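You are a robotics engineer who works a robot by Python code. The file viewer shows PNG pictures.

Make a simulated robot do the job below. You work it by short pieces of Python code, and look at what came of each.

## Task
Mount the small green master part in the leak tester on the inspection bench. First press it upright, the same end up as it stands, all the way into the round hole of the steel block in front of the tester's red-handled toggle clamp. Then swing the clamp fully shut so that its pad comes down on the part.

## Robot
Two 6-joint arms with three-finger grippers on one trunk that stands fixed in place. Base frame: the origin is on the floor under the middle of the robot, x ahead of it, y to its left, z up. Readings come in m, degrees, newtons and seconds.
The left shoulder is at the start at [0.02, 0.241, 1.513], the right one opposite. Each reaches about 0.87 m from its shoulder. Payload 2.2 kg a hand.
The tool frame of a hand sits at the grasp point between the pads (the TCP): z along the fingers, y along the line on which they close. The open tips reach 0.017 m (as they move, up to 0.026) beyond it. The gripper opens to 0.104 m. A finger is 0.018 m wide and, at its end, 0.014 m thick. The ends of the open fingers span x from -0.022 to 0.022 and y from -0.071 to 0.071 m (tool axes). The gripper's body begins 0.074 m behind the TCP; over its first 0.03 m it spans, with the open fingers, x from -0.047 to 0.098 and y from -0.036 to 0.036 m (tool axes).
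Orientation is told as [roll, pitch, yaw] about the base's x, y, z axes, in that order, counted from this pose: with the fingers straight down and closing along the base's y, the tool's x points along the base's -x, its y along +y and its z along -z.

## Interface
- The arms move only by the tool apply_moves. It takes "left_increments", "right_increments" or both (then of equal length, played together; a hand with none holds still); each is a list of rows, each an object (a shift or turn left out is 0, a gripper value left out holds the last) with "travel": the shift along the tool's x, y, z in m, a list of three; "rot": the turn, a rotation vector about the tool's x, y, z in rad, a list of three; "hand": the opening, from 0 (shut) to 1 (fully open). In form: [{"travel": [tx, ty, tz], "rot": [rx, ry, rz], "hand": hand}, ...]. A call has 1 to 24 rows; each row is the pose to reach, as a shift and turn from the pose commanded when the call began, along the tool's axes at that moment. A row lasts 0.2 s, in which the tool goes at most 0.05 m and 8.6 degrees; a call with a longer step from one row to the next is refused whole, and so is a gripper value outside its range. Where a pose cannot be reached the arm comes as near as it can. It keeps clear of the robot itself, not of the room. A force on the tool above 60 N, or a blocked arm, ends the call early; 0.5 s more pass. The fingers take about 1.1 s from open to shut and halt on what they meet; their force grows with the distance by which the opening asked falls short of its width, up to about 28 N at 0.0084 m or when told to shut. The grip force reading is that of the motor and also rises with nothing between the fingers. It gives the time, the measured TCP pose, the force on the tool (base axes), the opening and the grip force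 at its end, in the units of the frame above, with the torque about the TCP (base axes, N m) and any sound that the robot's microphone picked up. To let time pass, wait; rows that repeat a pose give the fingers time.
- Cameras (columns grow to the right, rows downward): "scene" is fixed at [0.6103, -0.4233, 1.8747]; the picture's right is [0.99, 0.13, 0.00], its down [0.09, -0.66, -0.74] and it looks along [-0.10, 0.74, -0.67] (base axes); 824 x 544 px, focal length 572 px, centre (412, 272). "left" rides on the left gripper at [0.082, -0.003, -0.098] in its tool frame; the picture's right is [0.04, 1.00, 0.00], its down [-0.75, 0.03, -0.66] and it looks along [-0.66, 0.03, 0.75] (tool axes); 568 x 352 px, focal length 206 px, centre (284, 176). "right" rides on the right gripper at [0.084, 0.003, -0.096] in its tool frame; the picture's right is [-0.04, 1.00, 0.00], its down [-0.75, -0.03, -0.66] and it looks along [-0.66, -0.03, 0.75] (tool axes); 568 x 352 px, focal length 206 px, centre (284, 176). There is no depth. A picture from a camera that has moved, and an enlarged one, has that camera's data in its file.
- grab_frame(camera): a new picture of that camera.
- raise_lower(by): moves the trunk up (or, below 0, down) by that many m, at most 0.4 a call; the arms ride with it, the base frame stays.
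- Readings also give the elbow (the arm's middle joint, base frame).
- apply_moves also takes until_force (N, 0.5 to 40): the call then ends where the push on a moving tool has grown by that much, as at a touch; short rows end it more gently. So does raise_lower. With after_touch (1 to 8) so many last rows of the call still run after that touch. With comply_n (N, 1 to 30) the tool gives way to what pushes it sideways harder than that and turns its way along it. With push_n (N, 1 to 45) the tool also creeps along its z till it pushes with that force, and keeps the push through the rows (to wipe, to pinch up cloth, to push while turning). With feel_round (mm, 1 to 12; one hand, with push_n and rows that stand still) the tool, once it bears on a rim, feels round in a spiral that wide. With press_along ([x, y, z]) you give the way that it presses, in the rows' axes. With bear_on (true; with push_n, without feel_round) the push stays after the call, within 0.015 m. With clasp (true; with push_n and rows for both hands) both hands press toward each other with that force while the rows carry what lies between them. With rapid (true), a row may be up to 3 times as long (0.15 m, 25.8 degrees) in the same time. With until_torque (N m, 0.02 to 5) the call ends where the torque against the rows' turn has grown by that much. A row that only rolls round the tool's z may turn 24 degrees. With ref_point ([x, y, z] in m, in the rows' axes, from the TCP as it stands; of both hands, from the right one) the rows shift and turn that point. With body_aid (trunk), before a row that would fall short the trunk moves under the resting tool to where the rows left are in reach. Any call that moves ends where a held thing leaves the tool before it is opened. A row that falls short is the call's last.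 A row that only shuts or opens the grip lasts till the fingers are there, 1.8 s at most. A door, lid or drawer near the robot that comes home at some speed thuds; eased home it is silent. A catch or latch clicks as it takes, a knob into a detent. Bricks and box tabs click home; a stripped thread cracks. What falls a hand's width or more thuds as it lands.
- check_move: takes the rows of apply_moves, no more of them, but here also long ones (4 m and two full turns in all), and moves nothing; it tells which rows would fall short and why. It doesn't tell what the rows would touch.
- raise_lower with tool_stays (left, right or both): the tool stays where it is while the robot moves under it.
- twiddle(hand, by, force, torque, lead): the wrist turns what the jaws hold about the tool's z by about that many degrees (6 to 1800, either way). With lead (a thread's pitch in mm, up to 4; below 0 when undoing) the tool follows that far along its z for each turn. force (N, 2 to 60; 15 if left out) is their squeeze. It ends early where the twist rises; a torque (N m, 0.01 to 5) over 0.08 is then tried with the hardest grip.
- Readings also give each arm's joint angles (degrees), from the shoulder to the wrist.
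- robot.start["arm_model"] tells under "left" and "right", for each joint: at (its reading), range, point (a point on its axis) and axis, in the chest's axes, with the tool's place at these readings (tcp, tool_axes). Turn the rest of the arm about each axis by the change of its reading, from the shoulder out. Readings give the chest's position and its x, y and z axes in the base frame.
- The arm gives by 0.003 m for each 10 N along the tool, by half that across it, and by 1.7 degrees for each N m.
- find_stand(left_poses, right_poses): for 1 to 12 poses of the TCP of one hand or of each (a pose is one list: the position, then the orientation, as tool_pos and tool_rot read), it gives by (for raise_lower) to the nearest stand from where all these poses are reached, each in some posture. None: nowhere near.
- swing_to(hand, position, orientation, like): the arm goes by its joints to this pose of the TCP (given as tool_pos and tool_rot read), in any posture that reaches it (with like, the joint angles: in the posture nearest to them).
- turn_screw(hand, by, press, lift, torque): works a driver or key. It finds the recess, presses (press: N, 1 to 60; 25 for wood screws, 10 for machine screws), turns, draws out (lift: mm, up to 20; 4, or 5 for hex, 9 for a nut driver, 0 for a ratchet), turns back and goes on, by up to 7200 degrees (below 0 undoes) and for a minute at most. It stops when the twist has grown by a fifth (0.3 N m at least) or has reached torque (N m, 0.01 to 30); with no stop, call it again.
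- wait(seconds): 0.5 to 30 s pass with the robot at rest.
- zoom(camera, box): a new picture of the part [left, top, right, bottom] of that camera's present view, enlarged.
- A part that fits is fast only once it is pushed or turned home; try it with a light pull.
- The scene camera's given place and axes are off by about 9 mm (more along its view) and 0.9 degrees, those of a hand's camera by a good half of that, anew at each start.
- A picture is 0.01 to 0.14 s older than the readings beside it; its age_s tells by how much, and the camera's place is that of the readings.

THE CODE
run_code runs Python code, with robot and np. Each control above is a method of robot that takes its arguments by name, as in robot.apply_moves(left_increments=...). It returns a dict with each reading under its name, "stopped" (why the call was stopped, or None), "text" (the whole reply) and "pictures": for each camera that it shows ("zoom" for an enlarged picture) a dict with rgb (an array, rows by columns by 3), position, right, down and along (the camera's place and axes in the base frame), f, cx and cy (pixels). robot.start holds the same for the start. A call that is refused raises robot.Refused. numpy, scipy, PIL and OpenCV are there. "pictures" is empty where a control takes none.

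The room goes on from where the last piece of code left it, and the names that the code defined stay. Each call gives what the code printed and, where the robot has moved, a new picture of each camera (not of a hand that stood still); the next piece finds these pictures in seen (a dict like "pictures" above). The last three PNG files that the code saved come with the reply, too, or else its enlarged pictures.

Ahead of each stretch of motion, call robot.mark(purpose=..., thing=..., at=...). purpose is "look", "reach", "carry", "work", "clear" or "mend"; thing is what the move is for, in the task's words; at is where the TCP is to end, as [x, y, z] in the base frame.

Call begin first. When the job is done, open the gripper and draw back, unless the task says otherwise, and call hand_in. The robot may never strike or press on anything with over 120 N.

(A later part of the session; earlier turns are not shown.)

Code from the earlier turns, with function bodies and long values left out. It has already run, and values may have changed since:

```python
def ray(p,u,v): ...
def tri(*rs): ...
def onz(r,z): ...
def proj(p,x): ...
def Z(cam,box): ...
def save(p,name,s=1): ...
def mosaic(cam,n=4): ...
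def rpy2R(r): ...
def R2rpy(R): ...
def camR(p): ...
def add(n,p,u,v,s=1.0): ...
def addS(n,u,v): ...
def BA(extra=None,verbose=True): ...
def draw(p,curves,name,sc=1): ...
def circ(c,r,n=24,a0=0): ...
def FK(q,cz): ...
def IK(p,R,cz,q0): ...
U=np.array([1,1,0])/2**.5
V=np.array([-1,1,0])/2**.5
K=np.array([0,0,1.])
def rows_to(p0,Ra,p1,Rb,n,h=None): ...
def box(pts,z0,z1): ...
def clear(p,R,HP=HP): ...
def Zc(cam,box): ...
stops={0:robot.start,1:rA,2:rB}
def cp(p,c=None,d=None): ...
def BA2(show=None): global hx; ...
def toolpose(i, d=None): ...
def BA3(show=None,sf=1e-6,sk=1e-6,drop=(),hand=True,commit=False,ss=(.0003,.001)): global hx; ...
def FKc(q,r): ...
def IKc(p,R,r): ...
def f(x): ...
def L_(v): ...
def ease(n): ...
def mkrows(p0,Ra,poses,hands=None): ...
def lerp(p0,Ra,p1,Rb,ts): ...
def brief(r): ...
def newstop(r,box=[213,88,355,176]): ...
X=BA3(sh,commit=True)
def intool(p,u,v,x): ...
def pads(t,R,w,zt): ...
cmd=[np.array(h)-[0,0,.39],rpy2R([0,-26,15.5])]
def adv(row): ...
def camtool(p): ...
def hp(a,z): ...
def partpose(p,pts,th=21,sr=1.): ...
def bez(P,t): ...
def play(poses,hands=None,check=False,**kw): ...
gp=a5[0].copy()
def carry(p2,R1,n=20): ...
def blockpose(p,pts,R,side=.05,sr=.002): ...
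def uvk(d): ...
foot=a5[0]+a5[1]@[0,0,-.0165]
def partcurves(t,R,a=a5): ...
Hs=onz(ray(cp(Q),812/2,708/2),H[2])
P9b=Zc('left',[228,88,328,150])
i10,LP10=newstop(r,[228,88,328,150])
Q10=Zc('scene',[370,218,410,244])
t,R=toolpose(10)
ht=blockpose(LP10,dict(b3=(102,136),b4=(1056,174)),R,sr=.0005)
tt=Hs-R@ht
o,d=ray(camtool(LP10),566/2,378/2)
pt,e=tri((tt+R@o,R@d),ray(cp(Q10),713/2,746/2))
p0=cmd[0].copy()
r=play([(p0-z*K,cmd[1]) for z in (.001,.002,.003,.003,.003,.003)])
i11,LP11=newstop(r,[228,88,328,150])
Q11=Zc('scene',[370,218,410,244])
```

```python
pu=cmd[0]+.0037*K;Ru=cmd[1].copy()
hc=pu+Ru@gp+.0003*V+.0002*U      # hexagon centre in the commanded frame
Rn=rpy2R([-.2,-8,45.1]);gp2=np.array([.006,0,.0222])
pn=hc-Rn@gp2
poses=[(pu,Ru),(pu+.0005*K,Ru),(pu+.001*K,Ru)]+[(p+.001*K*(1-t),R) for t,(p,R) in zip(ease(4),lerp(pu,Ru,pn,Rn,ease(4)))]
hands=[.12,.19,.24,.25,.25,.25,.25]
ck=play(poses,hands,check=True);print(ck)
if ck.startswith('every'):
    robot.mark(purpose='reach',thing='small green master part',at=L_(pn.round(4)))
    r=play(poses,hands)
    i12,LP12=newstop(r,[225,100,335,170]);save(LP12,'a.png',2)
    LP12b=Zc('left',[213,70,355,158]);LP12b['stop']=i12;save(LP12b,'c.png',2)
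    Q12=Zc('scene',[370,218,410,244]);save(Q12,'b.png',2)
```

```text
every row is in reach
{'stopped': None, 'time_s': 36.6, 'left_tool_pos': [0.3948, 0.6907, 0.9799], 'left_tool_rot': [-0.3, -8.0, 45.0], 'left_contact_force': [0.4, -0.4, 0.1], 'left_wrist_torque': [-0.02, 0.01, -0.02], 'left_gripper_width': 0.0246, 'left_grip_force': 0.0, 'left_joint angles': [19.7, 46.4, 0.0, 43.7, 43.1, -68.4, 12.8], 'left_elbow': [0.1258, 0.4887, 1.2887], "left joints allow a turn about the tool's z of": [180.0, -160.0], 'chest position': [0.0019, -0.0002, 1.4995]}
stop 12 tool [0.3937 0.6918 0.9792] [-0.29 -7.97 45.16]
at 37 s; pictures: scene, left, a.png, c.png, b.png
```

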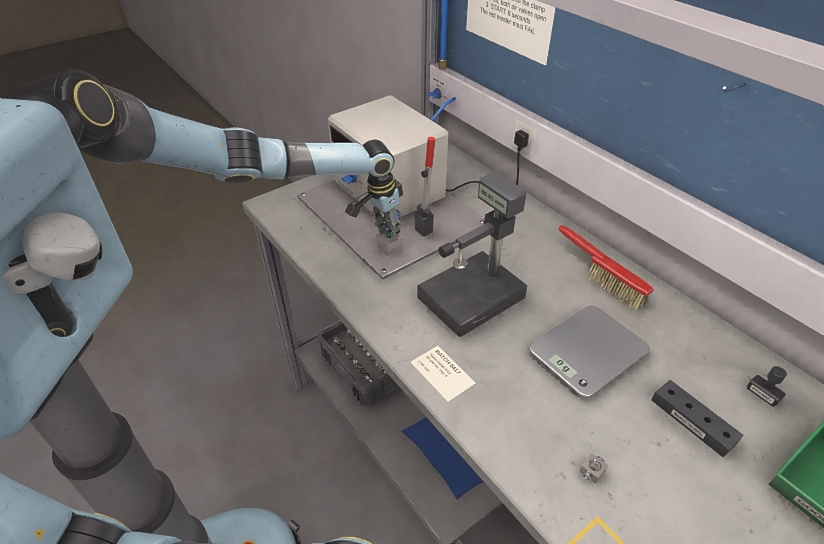

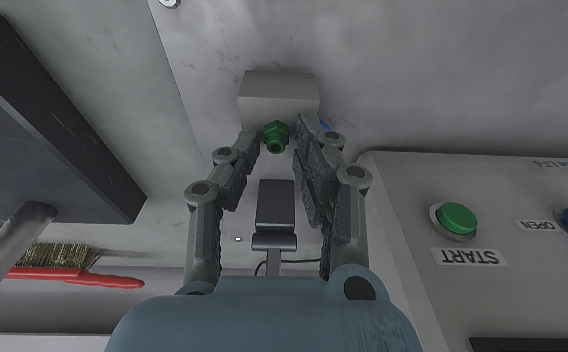

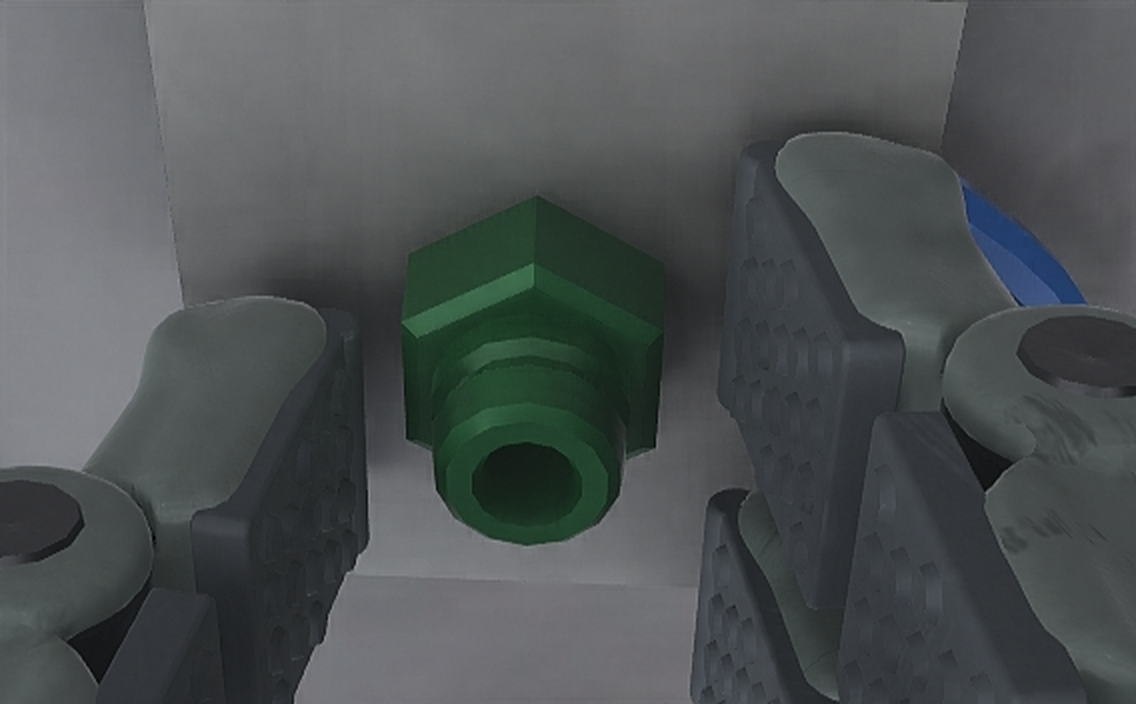

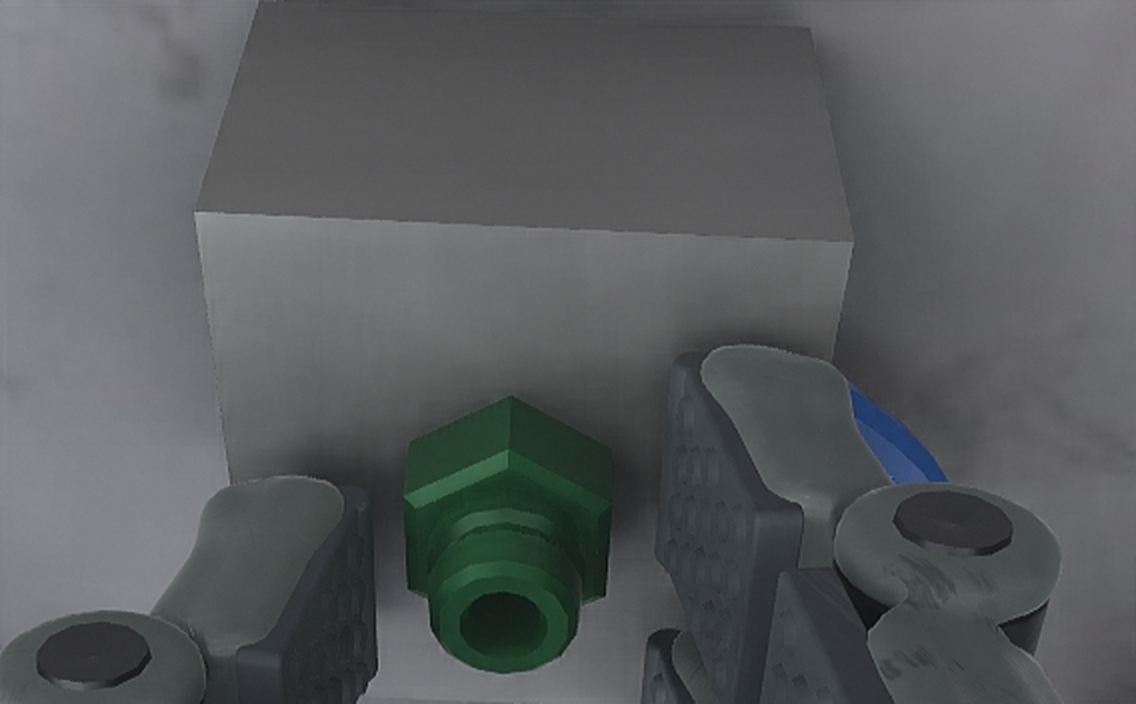

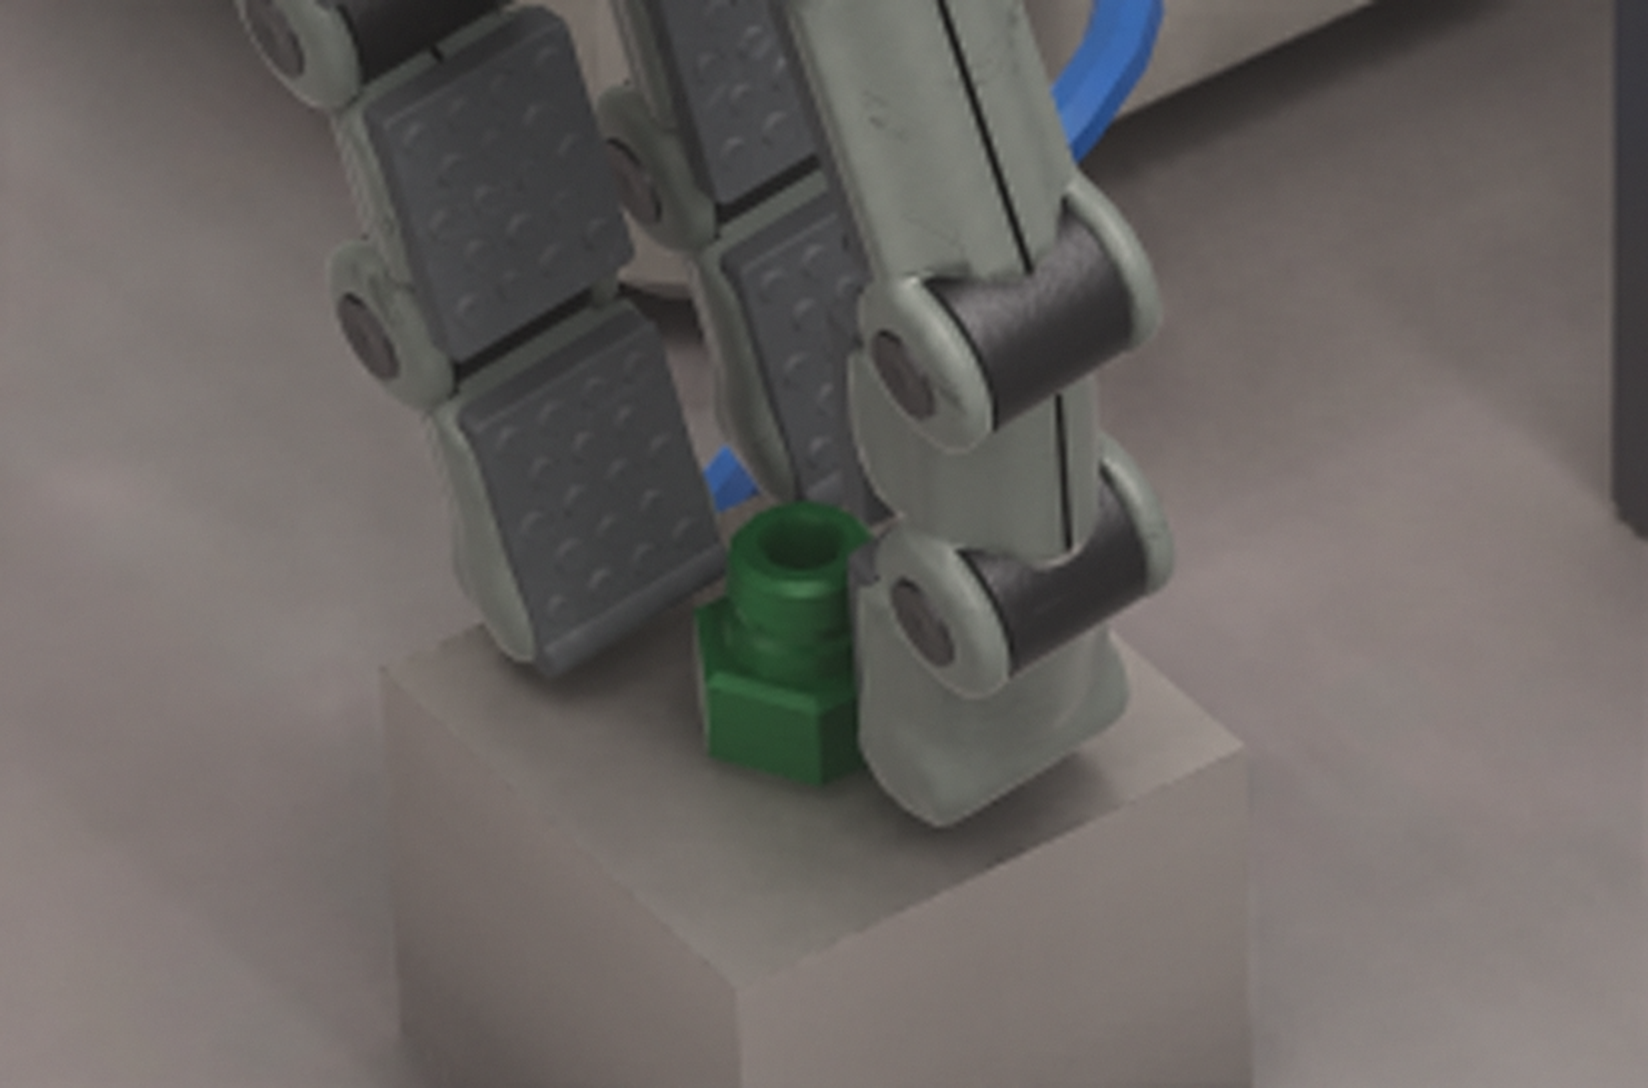

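```python
pts12=dict(tl=(401,322),tn=(534,263),tr=(665,332),trf=(657,448),tlf=(406,438),bl=(409,253),bn=(537,195),br=(664,263),top=(528,484))
a12=partpose(LP12,pts12,th=8,sr=.02)
t,R=toolpose(12)
ht=blockpose(LP12b,dict(b3=(194,211),b4=(854,242)),R,sr=.0005)
print('hole - foot',uvk(R@(ht-a12[0]-a12[1]@[0,0,-.0165])))
print('finger corner over block',uvk(R@(np.array([.022,.01,.0225])-ht)))
```

```text
hex centre in tool [ 6.41 -0.52 21.88] rot [ 0.2 -0.1  0.3] res [ 0.2  0.1  0.1  0.3 -0.2 -0.  -0.6  0.3  0.2  0.9  0.3 -0.4  0.4 -0.5
 -0.3 -0.6 -0.2 -0.2]
hole in tool [ 6.13  0.15 26.41] [-0.   -0.    0.01] [ 0.  -0.4 -0.   0.4 -0.  -0.   0.1]
hole - foot [ 0.9   0.67 12.04]
finger corner over block [-16.28   9.83   1.62]
at 37 s; pictures: none, as the robot has not moved
```

```python
p0=cmd[0]+.0007*K-.0002*V;R_=cmd[1].copy()
robot.mark(purpose='work',thing='press the small green master part home in the steel block',at=L_(p0.round(4)))
poses=[(p0,R_)]*4+[(p0+.0005*U-z*K,R_) for z in (.002,.004,.006,.008,.008,.008,.008)]
r=play(poses,[.21,.17,.12,0]+[0]*7);print(r['text'][-250:])
i13,LP13=newstop(r,[213,70,355,158]);save(LP13,'a.png',2)
Q13=Zc('scene',[370,218,410,244]);save(Q13,'b.png',1)
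```

```text
{'stopped': None, 'time_s': 39.5, 'left_tool_pos': [0.3949, 0.6906, 0.9803], 'left_tool_rot': [-0.2, -8.1, 44.9], 'left_contact_force': [-1.9, -0.4, 12.7], 'left_mean force': [-1.47, -0.6, 12.94], 'left_wrist_torque': [-0.04, 0.07, 0.01], 'left_gripper_width': 0.0181, 'left_grip_force': 27.4, 'left_joint angles': [20.6, 46.1, 0.0, 42.5, 42.6, -68.2, 12.2], 'left_elbow': [0.1311, 0.4877, 1.2906], "left joints allow a turn about the tool's z of": [180.0, -160.0], 'chest position': [0.0004, -0.0017, 1.4996]}
-0.2419, 1.2117]
left joints allow a turn about the tool's z of: [180.0, -160.0]
trunk travel left (down, up): [-0.692, 0.05]
chest position: [0.0004, -0.0017, 1.4996]
chest axes: [[1.0, 0.0001, -0.0002], [-0.0001, 1.0, 0.001], [0.0002, -0.001, 1.0]]
stop 13 tool [0.3938 0.6917 0.9796] [-0.23 -8.05 45.05]
at 40 s; pictures: scene, left, a.png, b.png
```

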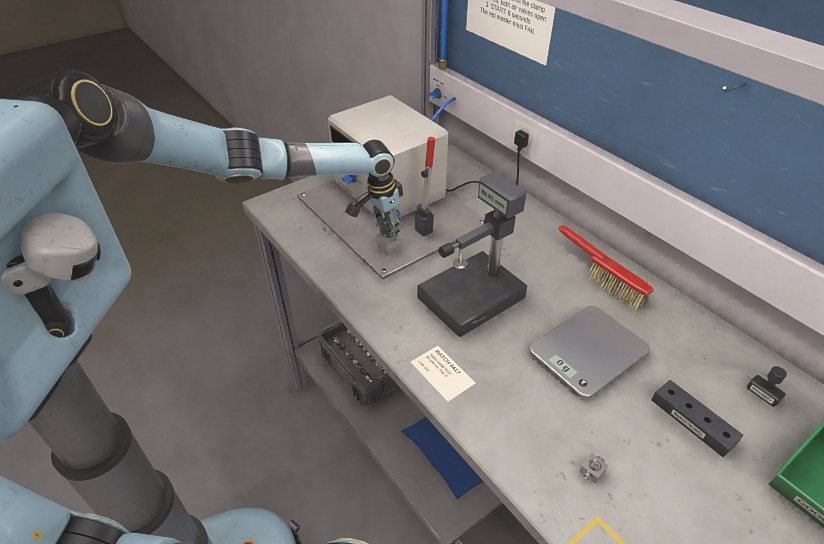

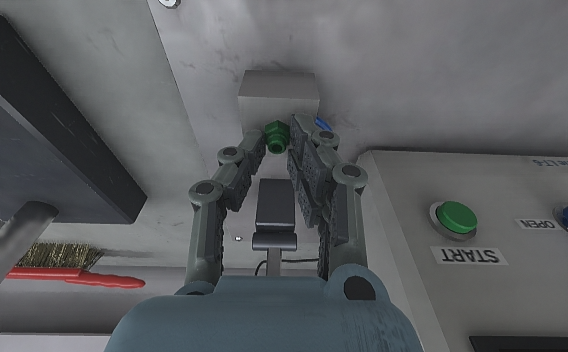

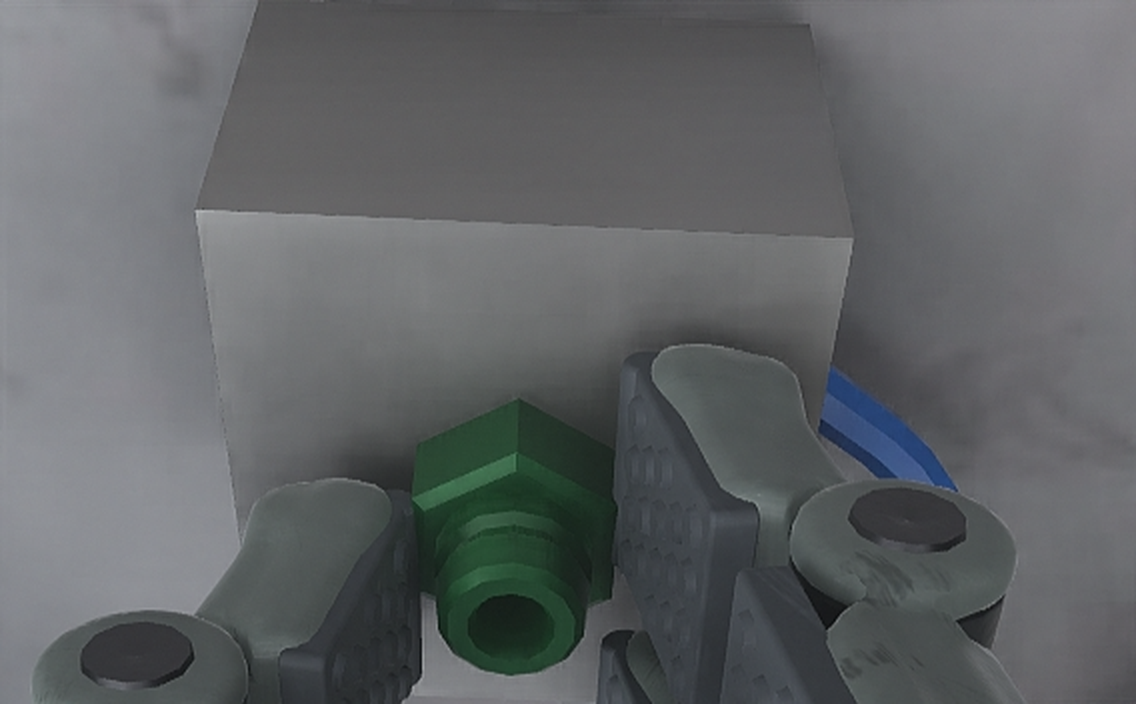

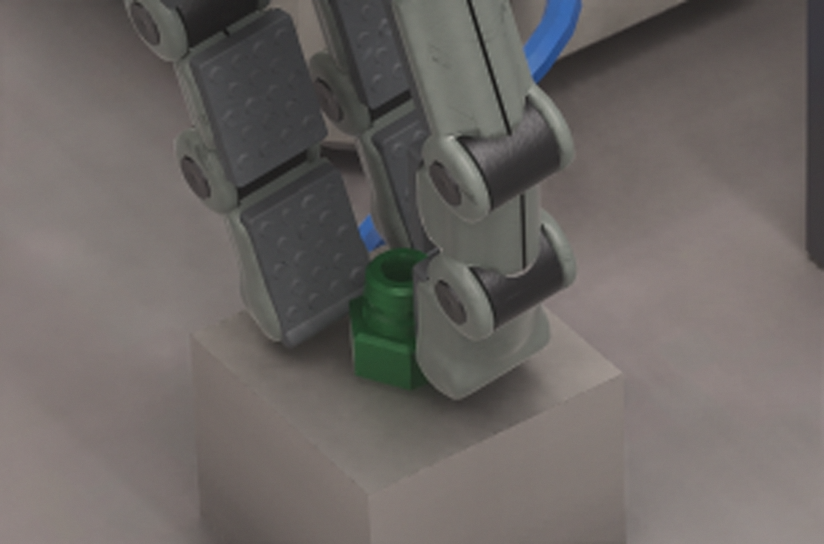

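```python
robot.mark(purpose='work',thing='check the small green master part with a light pull',at=L_(p0.round(4)))
pb=p0+.0005*U
r=play([(pb+z*K,R_) for z in (-.004,0,.0025,.0025,.0025,.0025)])
i14,LP14=newstop(r,[213,70,355,158]);save(LP14,'a.png',2)
Q14=Zc('scene',[370,218,410,244]);save(Q14,'b.png',1)
```

```text
{'stopped': None, 'time_s': 41.4, 'left_tool_pos': [0.395, 0.691, 0.984], 'left_tool_rot': [-0.2, -7.9, 45.1], 'left_contact_force': [-0.2, -0.2, 0.3], 'left_mean force': [-0.15, -0.18, -0.22], 'left_wrist_torque': [0.01, 0.0, 0.02], 'left_gripper_width': 0.0181, 'left_grip_force': 27.7, 'left_joint angles': [19.5, 46.7, 0.0, 44.7, 43.1, -69.2, 13.4], 'left_elbow': [0.1279, 0.4918, 1.2888], "left joints allow a turn about the tool's z of": [180.0, -150.0], 'chest position': [0.0003, -0.0002, 1.4999]}
stop 14 tool [0.3944 0.6913 0.9837] [-0.24 -7.9  45.03]
at 41 s; pictures: scene, left, a.png, b.png
```

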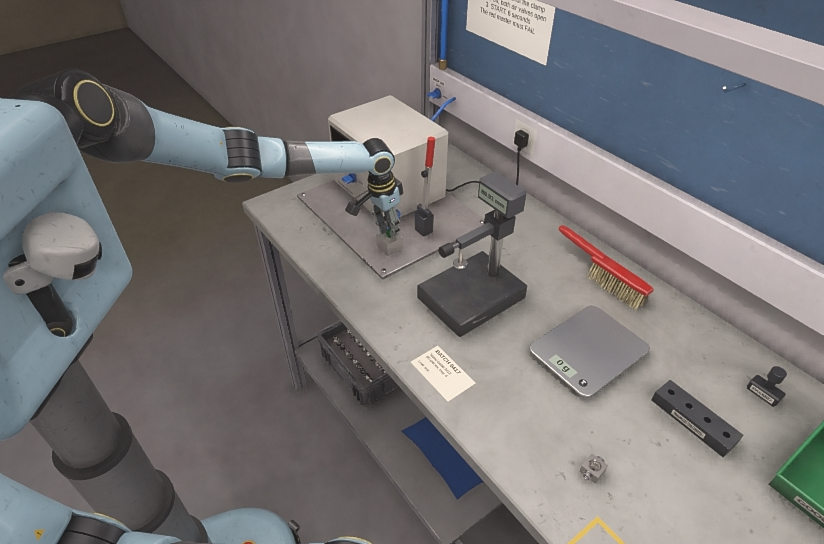

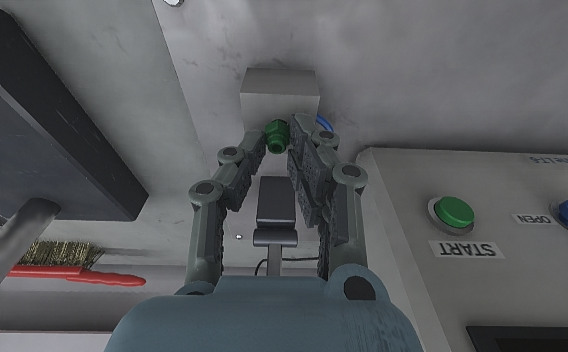

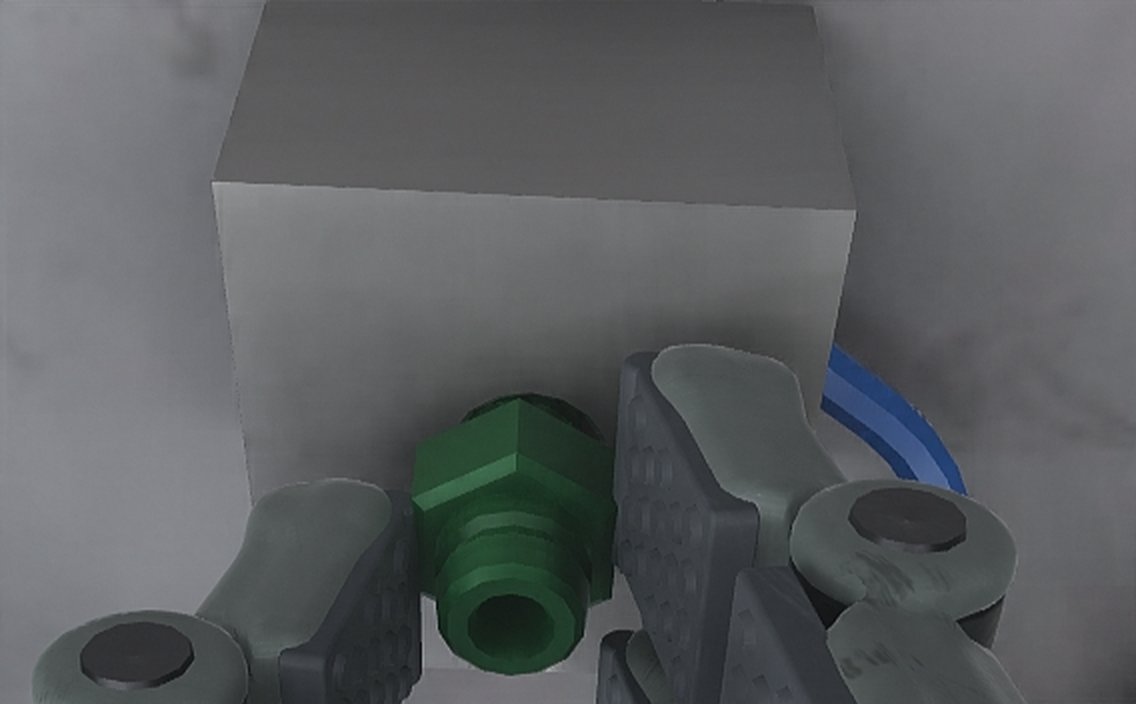

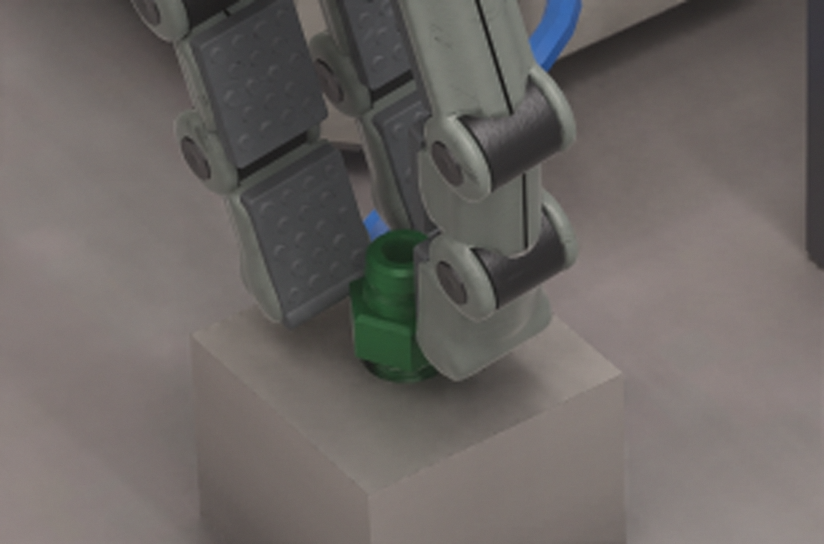

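```python
pts13=dict(tl=(412,497),tn=(517,453),tr=(617,505),trf=(611,598),tlf=(416,591),bl=(417,444),bn=(519,398),top=(511,626))
a13=partpose(LP13,pts13,th=8,sr=.02);foot2=a13[0]+a13[1]@[0,0,-.0165]
for i,p,b in ((13,LP13,dict(b3=(196,209),b4=(854,238))),(14,LP14,dict(b3=(212,181),b4=(857,210)))):
    t,R=toolpose(i);ht=blockpose(p,b,R,sr=.0005);print(i,'hole - foot',uvk(R@(ht-foot2)),'axis',uvk(R@a13[1][:,2]))
print(list(stops[13].keys()));print(stops[14]['text'])
```

```text
hex centre in tool [5.330e+00 1.000e-02 2.349e+01] rot [ 0.1 -0.1  0.2] res [-0.1  0.8 -0.3 -0.3  0.6  0.5 -0.1 -0.2 -0.4 -0.1  0.4 -0.2 -0.2 -0.1
  0.1 -0.5]
hole in tool [ 6.16  0.26 26.99] [-0.   -0.    0.01] [ 0.  -0.5 -0.   0.5 -0.1 -0.1  0.1]
13 hole - foot [-0.39  0.28 12.92] axis [ -3.4    2.96 999.99]
hole in tool [ 6.88  0.91 30.85] [-0.   -0.    0.01] [ 0.  -0.4 -0.   0.4 -0.  -0.   0.1]
14 hole - foot [-0.54  0.92  8.99] axis [-7.5000e-01  3.2600e+00  9.9999e+02]
['stopped', 'text', 'time_s', 'left_tool_pos', 'left_tool_rot', 'left_contact_force', 'left_mean force', 'left_wrist_torque', 'left_gripper_width', 'left_grip_force', 'left_joint angles', 'left_elbow', 'right_tool_pos', 'right_tool_rot', 'right_contact_force', 'right_mean force', 'right_wrist_torque', 'right_gripper_width', 'right_grip_force', 'right_joint angles', 'right_elbow', "left joints allow a turn about the tool's z of", 'trunk travel left (down, up)', 'chest position', 'chest axes', 'pictures']
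time_s: 41.4
left_tool_pos: [0.395, 0.691, 0.984]
left_tool_rot: [-0.2, -7.9, 45.1]
left_contact_force: [-0.2, -0.2, 0.3]
left_mean force: [-0.15, -0.18, -0.22]
left_wrist_torque: [0.01, 0.0, 0.02]
left_gripper_width: 0.0181
left_grip_force: 27.7
left_joint angles: [19.5, 46.7, 0.0, 44.7, 43.1, -69.2, 13.4]
left_elbow: [0.1279, 0.4918, 1.2888]
right_tool_pos: [0.5061, -0.241, 1.0731]
right_tool_rot: [0.0, 3.5, 0.0]
right_contact_force: [0.6, 0.3, 0.0]
right_mean force: [0.23, 0.12, -0.03]
right_wrist_torque: [-0.02, 0.01, 0.03]
right_gripper_width: 0.104
right_grip_force: 0.1
right_joint angles: [28.2, 0.0, 0.0, 80.6, 0.0, -112.2, 0.0]
right_elbow: [0.2064, -0.2419, 1.2117]
left joints allow a turn about the tool's z of: [180.0, -150.0]
trunk travel left (down, up): [-0.692, 0.05]
chest position: [0.0003, -0.0002, 1.4999]
chest axes: [[1.0, 0.0, -0.001], [0.0, 1.0, -0.0002], [0.001, 0.0002, 1.0]]
at 41 s; pictures: none, as the robot has not moved
```

```python
pb=pb+.0003*V+.0002*U
robot.mark(purpose='work',thing='press the small green master part home in the steel block',at=L_((pb-.0013*K).round(4)))
r=play([(pb+z*K,R_) for z in (.007,.013,.017,.017,.014,.011,.008,.005,.002,-.0008)],until_force=6)
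if r['stopped'] is None:
    r=play([(pb-z*K,R_) for z in (.003,.006,.009,.012,.0145,.0145,.0145,.0145)]);print(r['text'][-250:])
i15,LP15=newstop(r,[213,70,355,158]);save(LP15,'a.png',2)
Q15=Zc('scene',[370,218,410,244]);save(Q15,'b.png',1)
```

```text
{'stopped': None, 'time_s': 43.8, 'left_tool_pos': [0.3946, 0.6912, 0.9813], 'left_tool_rot': [-0.3, -7.7, 44.9], 'left_contact_force': [-0.2, -0.3, 0.1], 'left_wrist_torque': [0.03, -0.02, 0.02], 'left_gripper_width': 0.0181, 'left_grip_force': 27.8, 'left_joint angles': [20.1, 46.3, 0.0, 43.4, 42.8, -68.6, 12.7], 'left_elbow': [0.1299, 0.4887, 1.2855], "left joints allow a turn about the tool's z of": [180.0, -160.0], 'chest position': [0.0003, -0.0002, 1.4999]}
{'stopped': None, 'time_s': 45.5, 'left_tool_pos': [0.3943, 0.6926, 0.9782], 'left_tool_rot': [0.2, -8.1, 44.9], 'left_contact_force': [-3.7, -0.7, 22.8], 'left_mean force': [-3.36, -1.19, 21.93], 'left_wrist_torque': [-0.07, 0.36, -0.04], 'left_gripper_width': 0.0181, 'left_grip_force': 27.9, 'left_joint angles': [22.4, 45.4, 0.0, 40.0, 41.2, -67.7, 11.1], 'left_elbow': [0.1372, 0.4846, 1.2892], "left joints allow a turn about the tool's z of": [180.0, -160.0], 'chest position': [-0.001, -0.0028, 1.5002]}
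-0.2419, 1.2117]
left joints allow a turn about the tool's z of: [180.0, -160.0]
trunk travel left (down, up): [-0.692, 0.05]
chest position: [-0.001, -0.0028, 1.5002]
chest axes: [[1.0, 0.0001, 0.0005], [-0.0001, 1.0, 0.002], [-0.0005, -0.002, 1.0]]
stop 15 tool [0.3953 0.6907 0.9777] [ 0.24 -7.74 44.88]
at 46 s; pictures: scene, left, a.png, b.png
```

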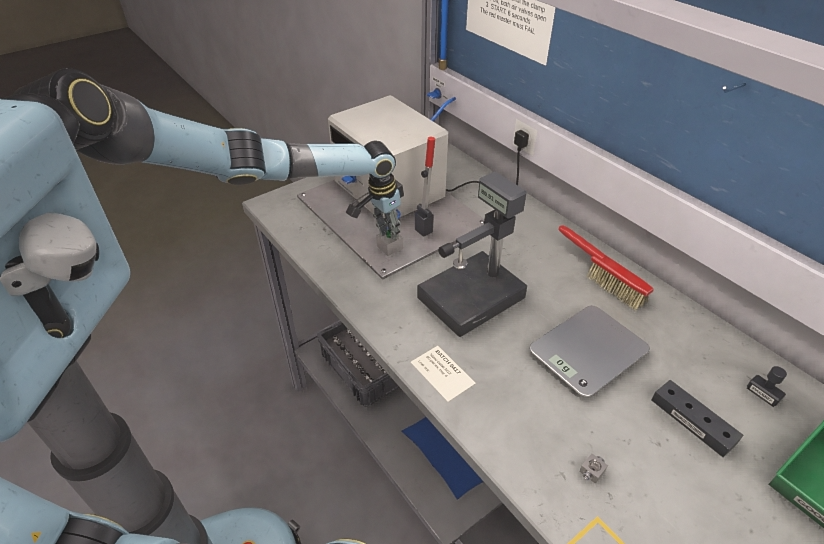

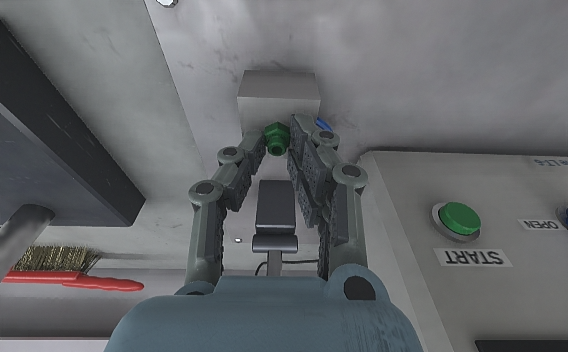

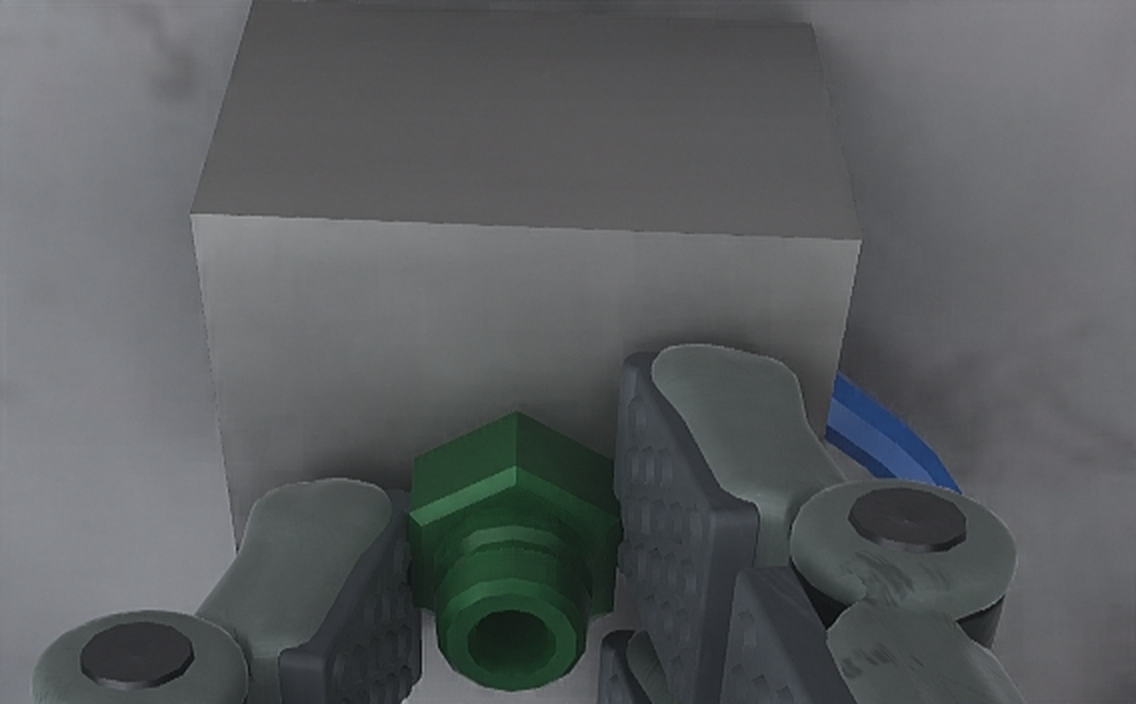

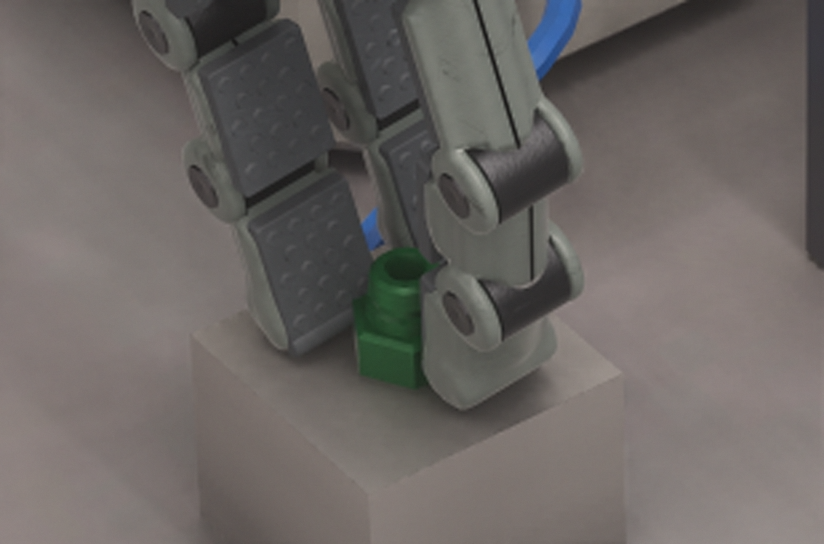

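```python
robot.mark(purpose='work',thing='check the small green master part with a light pull',at=L_((pb-.0022*K).round(4)))
r=play([(pb-z*K,R_) for z in (.009,.005,.003,.0022,.0022,.0022,.0022)])
i16,LP16=newstop(r,[213,70,355,158]);save(LP16,'a.png',2)
Q16=Zc('scene',[370,218,410,244]);save(Q16,'b.png',1)
```

```text
{'stopped': None, 'time_s': 47.0, 'left_tool_pos': [0.3952, 0.6916, 0.9788], 'left_tool_rot': [-0.2, -7.9, 44.9], 'left_contact_force': [0.6, 1.1, 0.2], 'left_mean force': [-0.25, 0.35, -0.39], 'left_wrist_torque': [0.0, -0.01, -0.01], 'left_gripper_width': 0.0181, 'left_grip_force': 27.9, 'left_joint angles': [20.5, 46.1, 0.0, 42.8, 42.5, -68.3, 12.4], 'left_elbow': [0.1313, 0.4877, 1.2836], "left joints allow a turn about the tool's z of": [180.0, -160.0], 'chest position': [0.001, -0.0011, 1.4989]}
stop 16 tool [0.3947 0.6919 0.9783] [-0.27 -7.88 45.04]
at 47 s; pictures: scene, a.png, b.png
```

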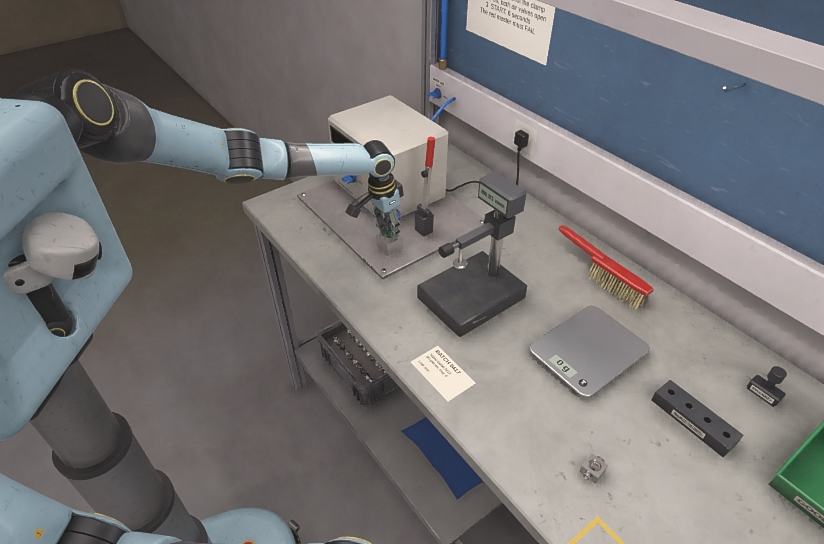

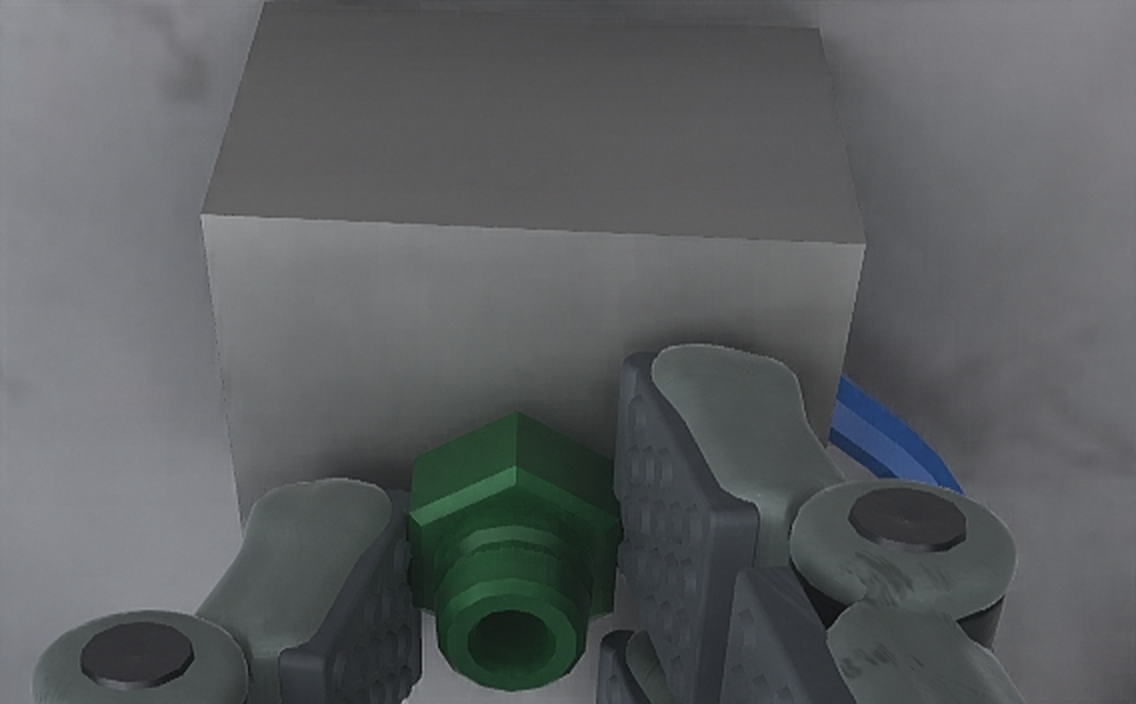

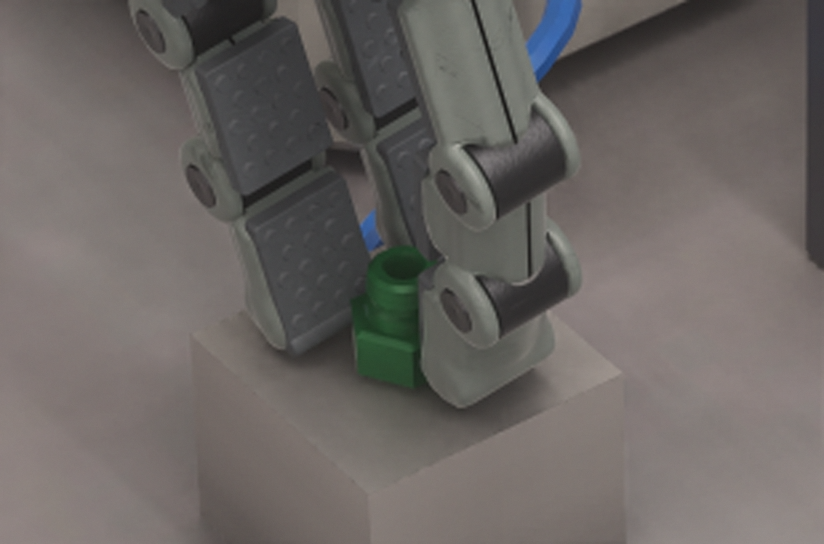

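```python
r=play([(pb-z*K,R_) for z in (.0015,.0009,.0009,.0009,.0009)])
i17,LP17=newstop(r,[213,70,355,158]);save(LP17,'a.png',2)
Q17=Zc('scene',[370,218,410,244]);save(Q17,'b.png',1)
```

```text
{'stopped': None, 'time_s': 48.1, 'left_tool_pos': [0.395, 0.6907, 0.98], 'left_tool_rot': [-0.2, -7.9, 44.9], 'left_contact_force': [-0.2, -0.4, -0.3], 'left_mean force': [-0.1, 0.11, -0.1], 'left_wrist_torque': [0.0, 0.02, 0.01], 'left_gripper_width': 0.0181, 'left_grip_force': 27.8, 'left_joint angles': [20.1, 46.3, 0.0, 43.4, 42.8, -68.6, 12.7], 'left_elbow': [0.129, 0.4878, 1.2864], "left joints allow a turn about the tool's z of": [180.0, -160.0], 'chest position': [0.0011, -0.0011, 1.4989]}
stop 17 tool [0.3948 0.6921 0.9806] [-0.23 -7.83 45.04]
at 48 s; pictures: scene, a.png, b.png
```

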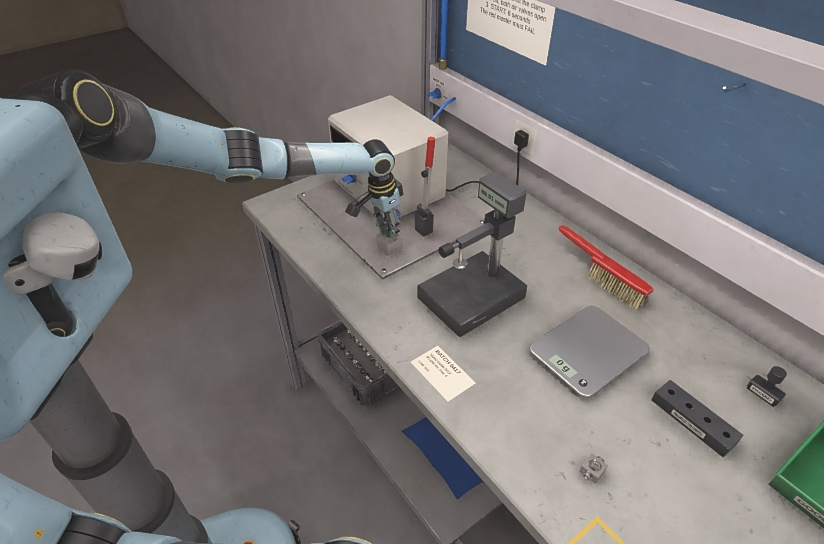

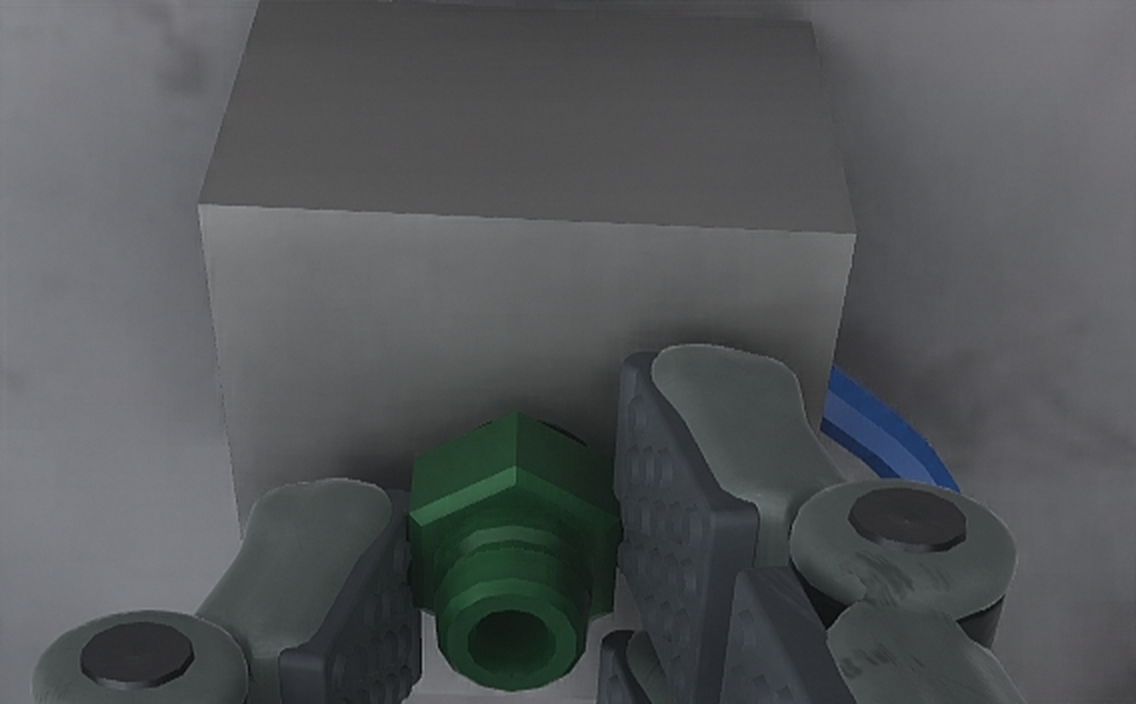

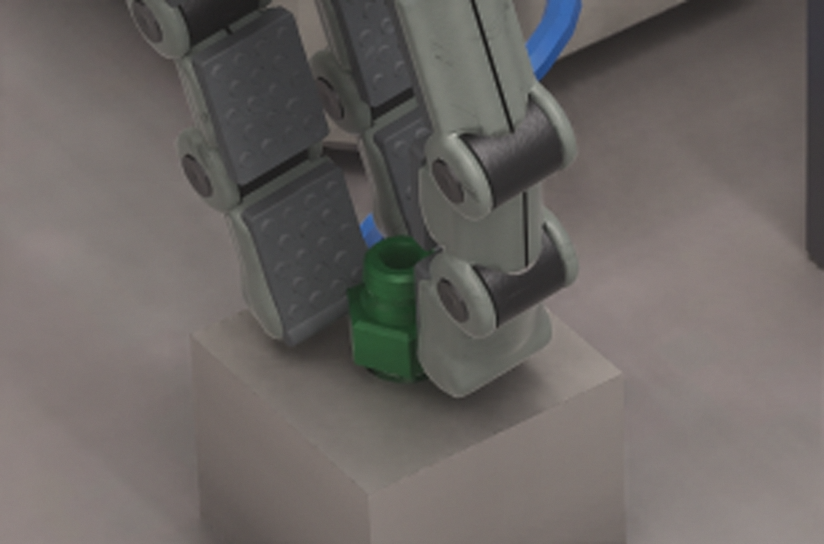

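```python
base=set(stops[13].keys())
print({i:set(s.keys())-base for i,s in stops.items() if set(s.keys())-base})
robot.mark(purpose='work',thing='press the small green master part home in the steel block',at=L_((pb-.003*K).round(4)))
r=play([(pb+z*K,R_) for z in (.005,.015,.025,.029,.025,.018,.013)])
r=play([(pb+z*K,R_) for z in (.010,.007,.004,.001,-.0015,-.0035,-.005)],until_force=8)
i18,LP18=newstop(r,[213,70,355,158]);save(LP18,'c.png',2)
if r['stopped'] is None:
    # top of the part is 13.5 mm over the hexagon's middle; rise 19 mm, shutting the fingers once they are above it
    zs=(-.003,-.003,-.003,.002,.009,.015,.017,.017,.017)
    r=play([(pb+z*K,R_) for z in zs],[.12,.2,.25,.25,.25,.25,.2,.08,0])
    i19,LP19=newstop(r,[213,70,355,158]);save(LP19,'a.png',2)
    Q19=Zc('scene',[370,218,410,244]);save(Q19,'b.png',1)
```

```text
{0: {'arm_model'}, 10: {'stopped in row 7 (left hand)'}}
{'stopped': None, 'time_s': 50.0, 'left_tool_pos': [0.3957, 0.6909, 0.9943], 'left_tool_rot': [-0.2, -7.9, 44.9], 'left_contact_force': [0.9, 0.8, 0.4], 'left_wrist_torque': [0.01, 0.0, 0.03], 'left_gripper_width': 0.0181, 'left_grip_force': 27.5, 'left_joint angles': [18.5, 47.6, 0.0, 47.1, 43.8, -70.6, 14.6], 'left_elbow': [0.1219, 0.4938, 1.2899], "left joints allow a turn about the tool's z of": [180.0, -150.0], 'chest position': [0.0012, -0.0011, 1.4989]}
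{'stopped': None, 'time_s': 51.7, 'left_tool_pos': [0.3949, 0.6906, 0.9789], 'left_tool_rot': [-0.2, -7.9, 44.9], 'left_contact_force': [0.8, 0.6, 1.8], 'left_wrist_torque': [0.0, 0.05, -0.01], 'left_gripper_width': 0.0181, 'left_grip_force': 27.7, 'left_joint angles': [20.2, 46.1, 0.0, 42.9, 42.6, -68.2, 12.5], 'left_elbow': [0.1308, 0.4884, 1.2845], "left joints allow a turn about the tool's z of": [180.0, -160.0], 'chest position': [0.0009, -0.0014, 1.4989]}
stop 18 tool [0.3939 0.6899 0.9779] [-0.2  -7.86 45.02]
{'stopped': None, 'time_s': 54.1, 'left_tool_pos': [0.3949, 0.6903, 0.9986], 'left_tool_rot': [0.0, -7.8, 44.9], 'left_contact_force': [0.8, -0.1, 0.1], 'left_mean force': [0.2, -0.02, 0.07], 'left_wrist_torque': [-0.02, -0.02, 0.01], 'left_gripper_width': 0.0, 'left_grip_force': 20.5, 'left_joint angles': [18.0, 48.0, 0.0, 48.4, 44.0, -71.3, 15.3], 'left_elbow': [0.1199, 0.4975, 1.2893], "left joints allow a turn about the tool's z of": [180.0, -150.0], 'chest position': [0.001, -0.0011, 1.4989]}
stop 19 tool [0.3954 0.6907 0.9979] [-2.000e-02 -7.990e+00  4.498e+01]
at 54 s; pictures: scene, left, c.png, a.png, b.png
```

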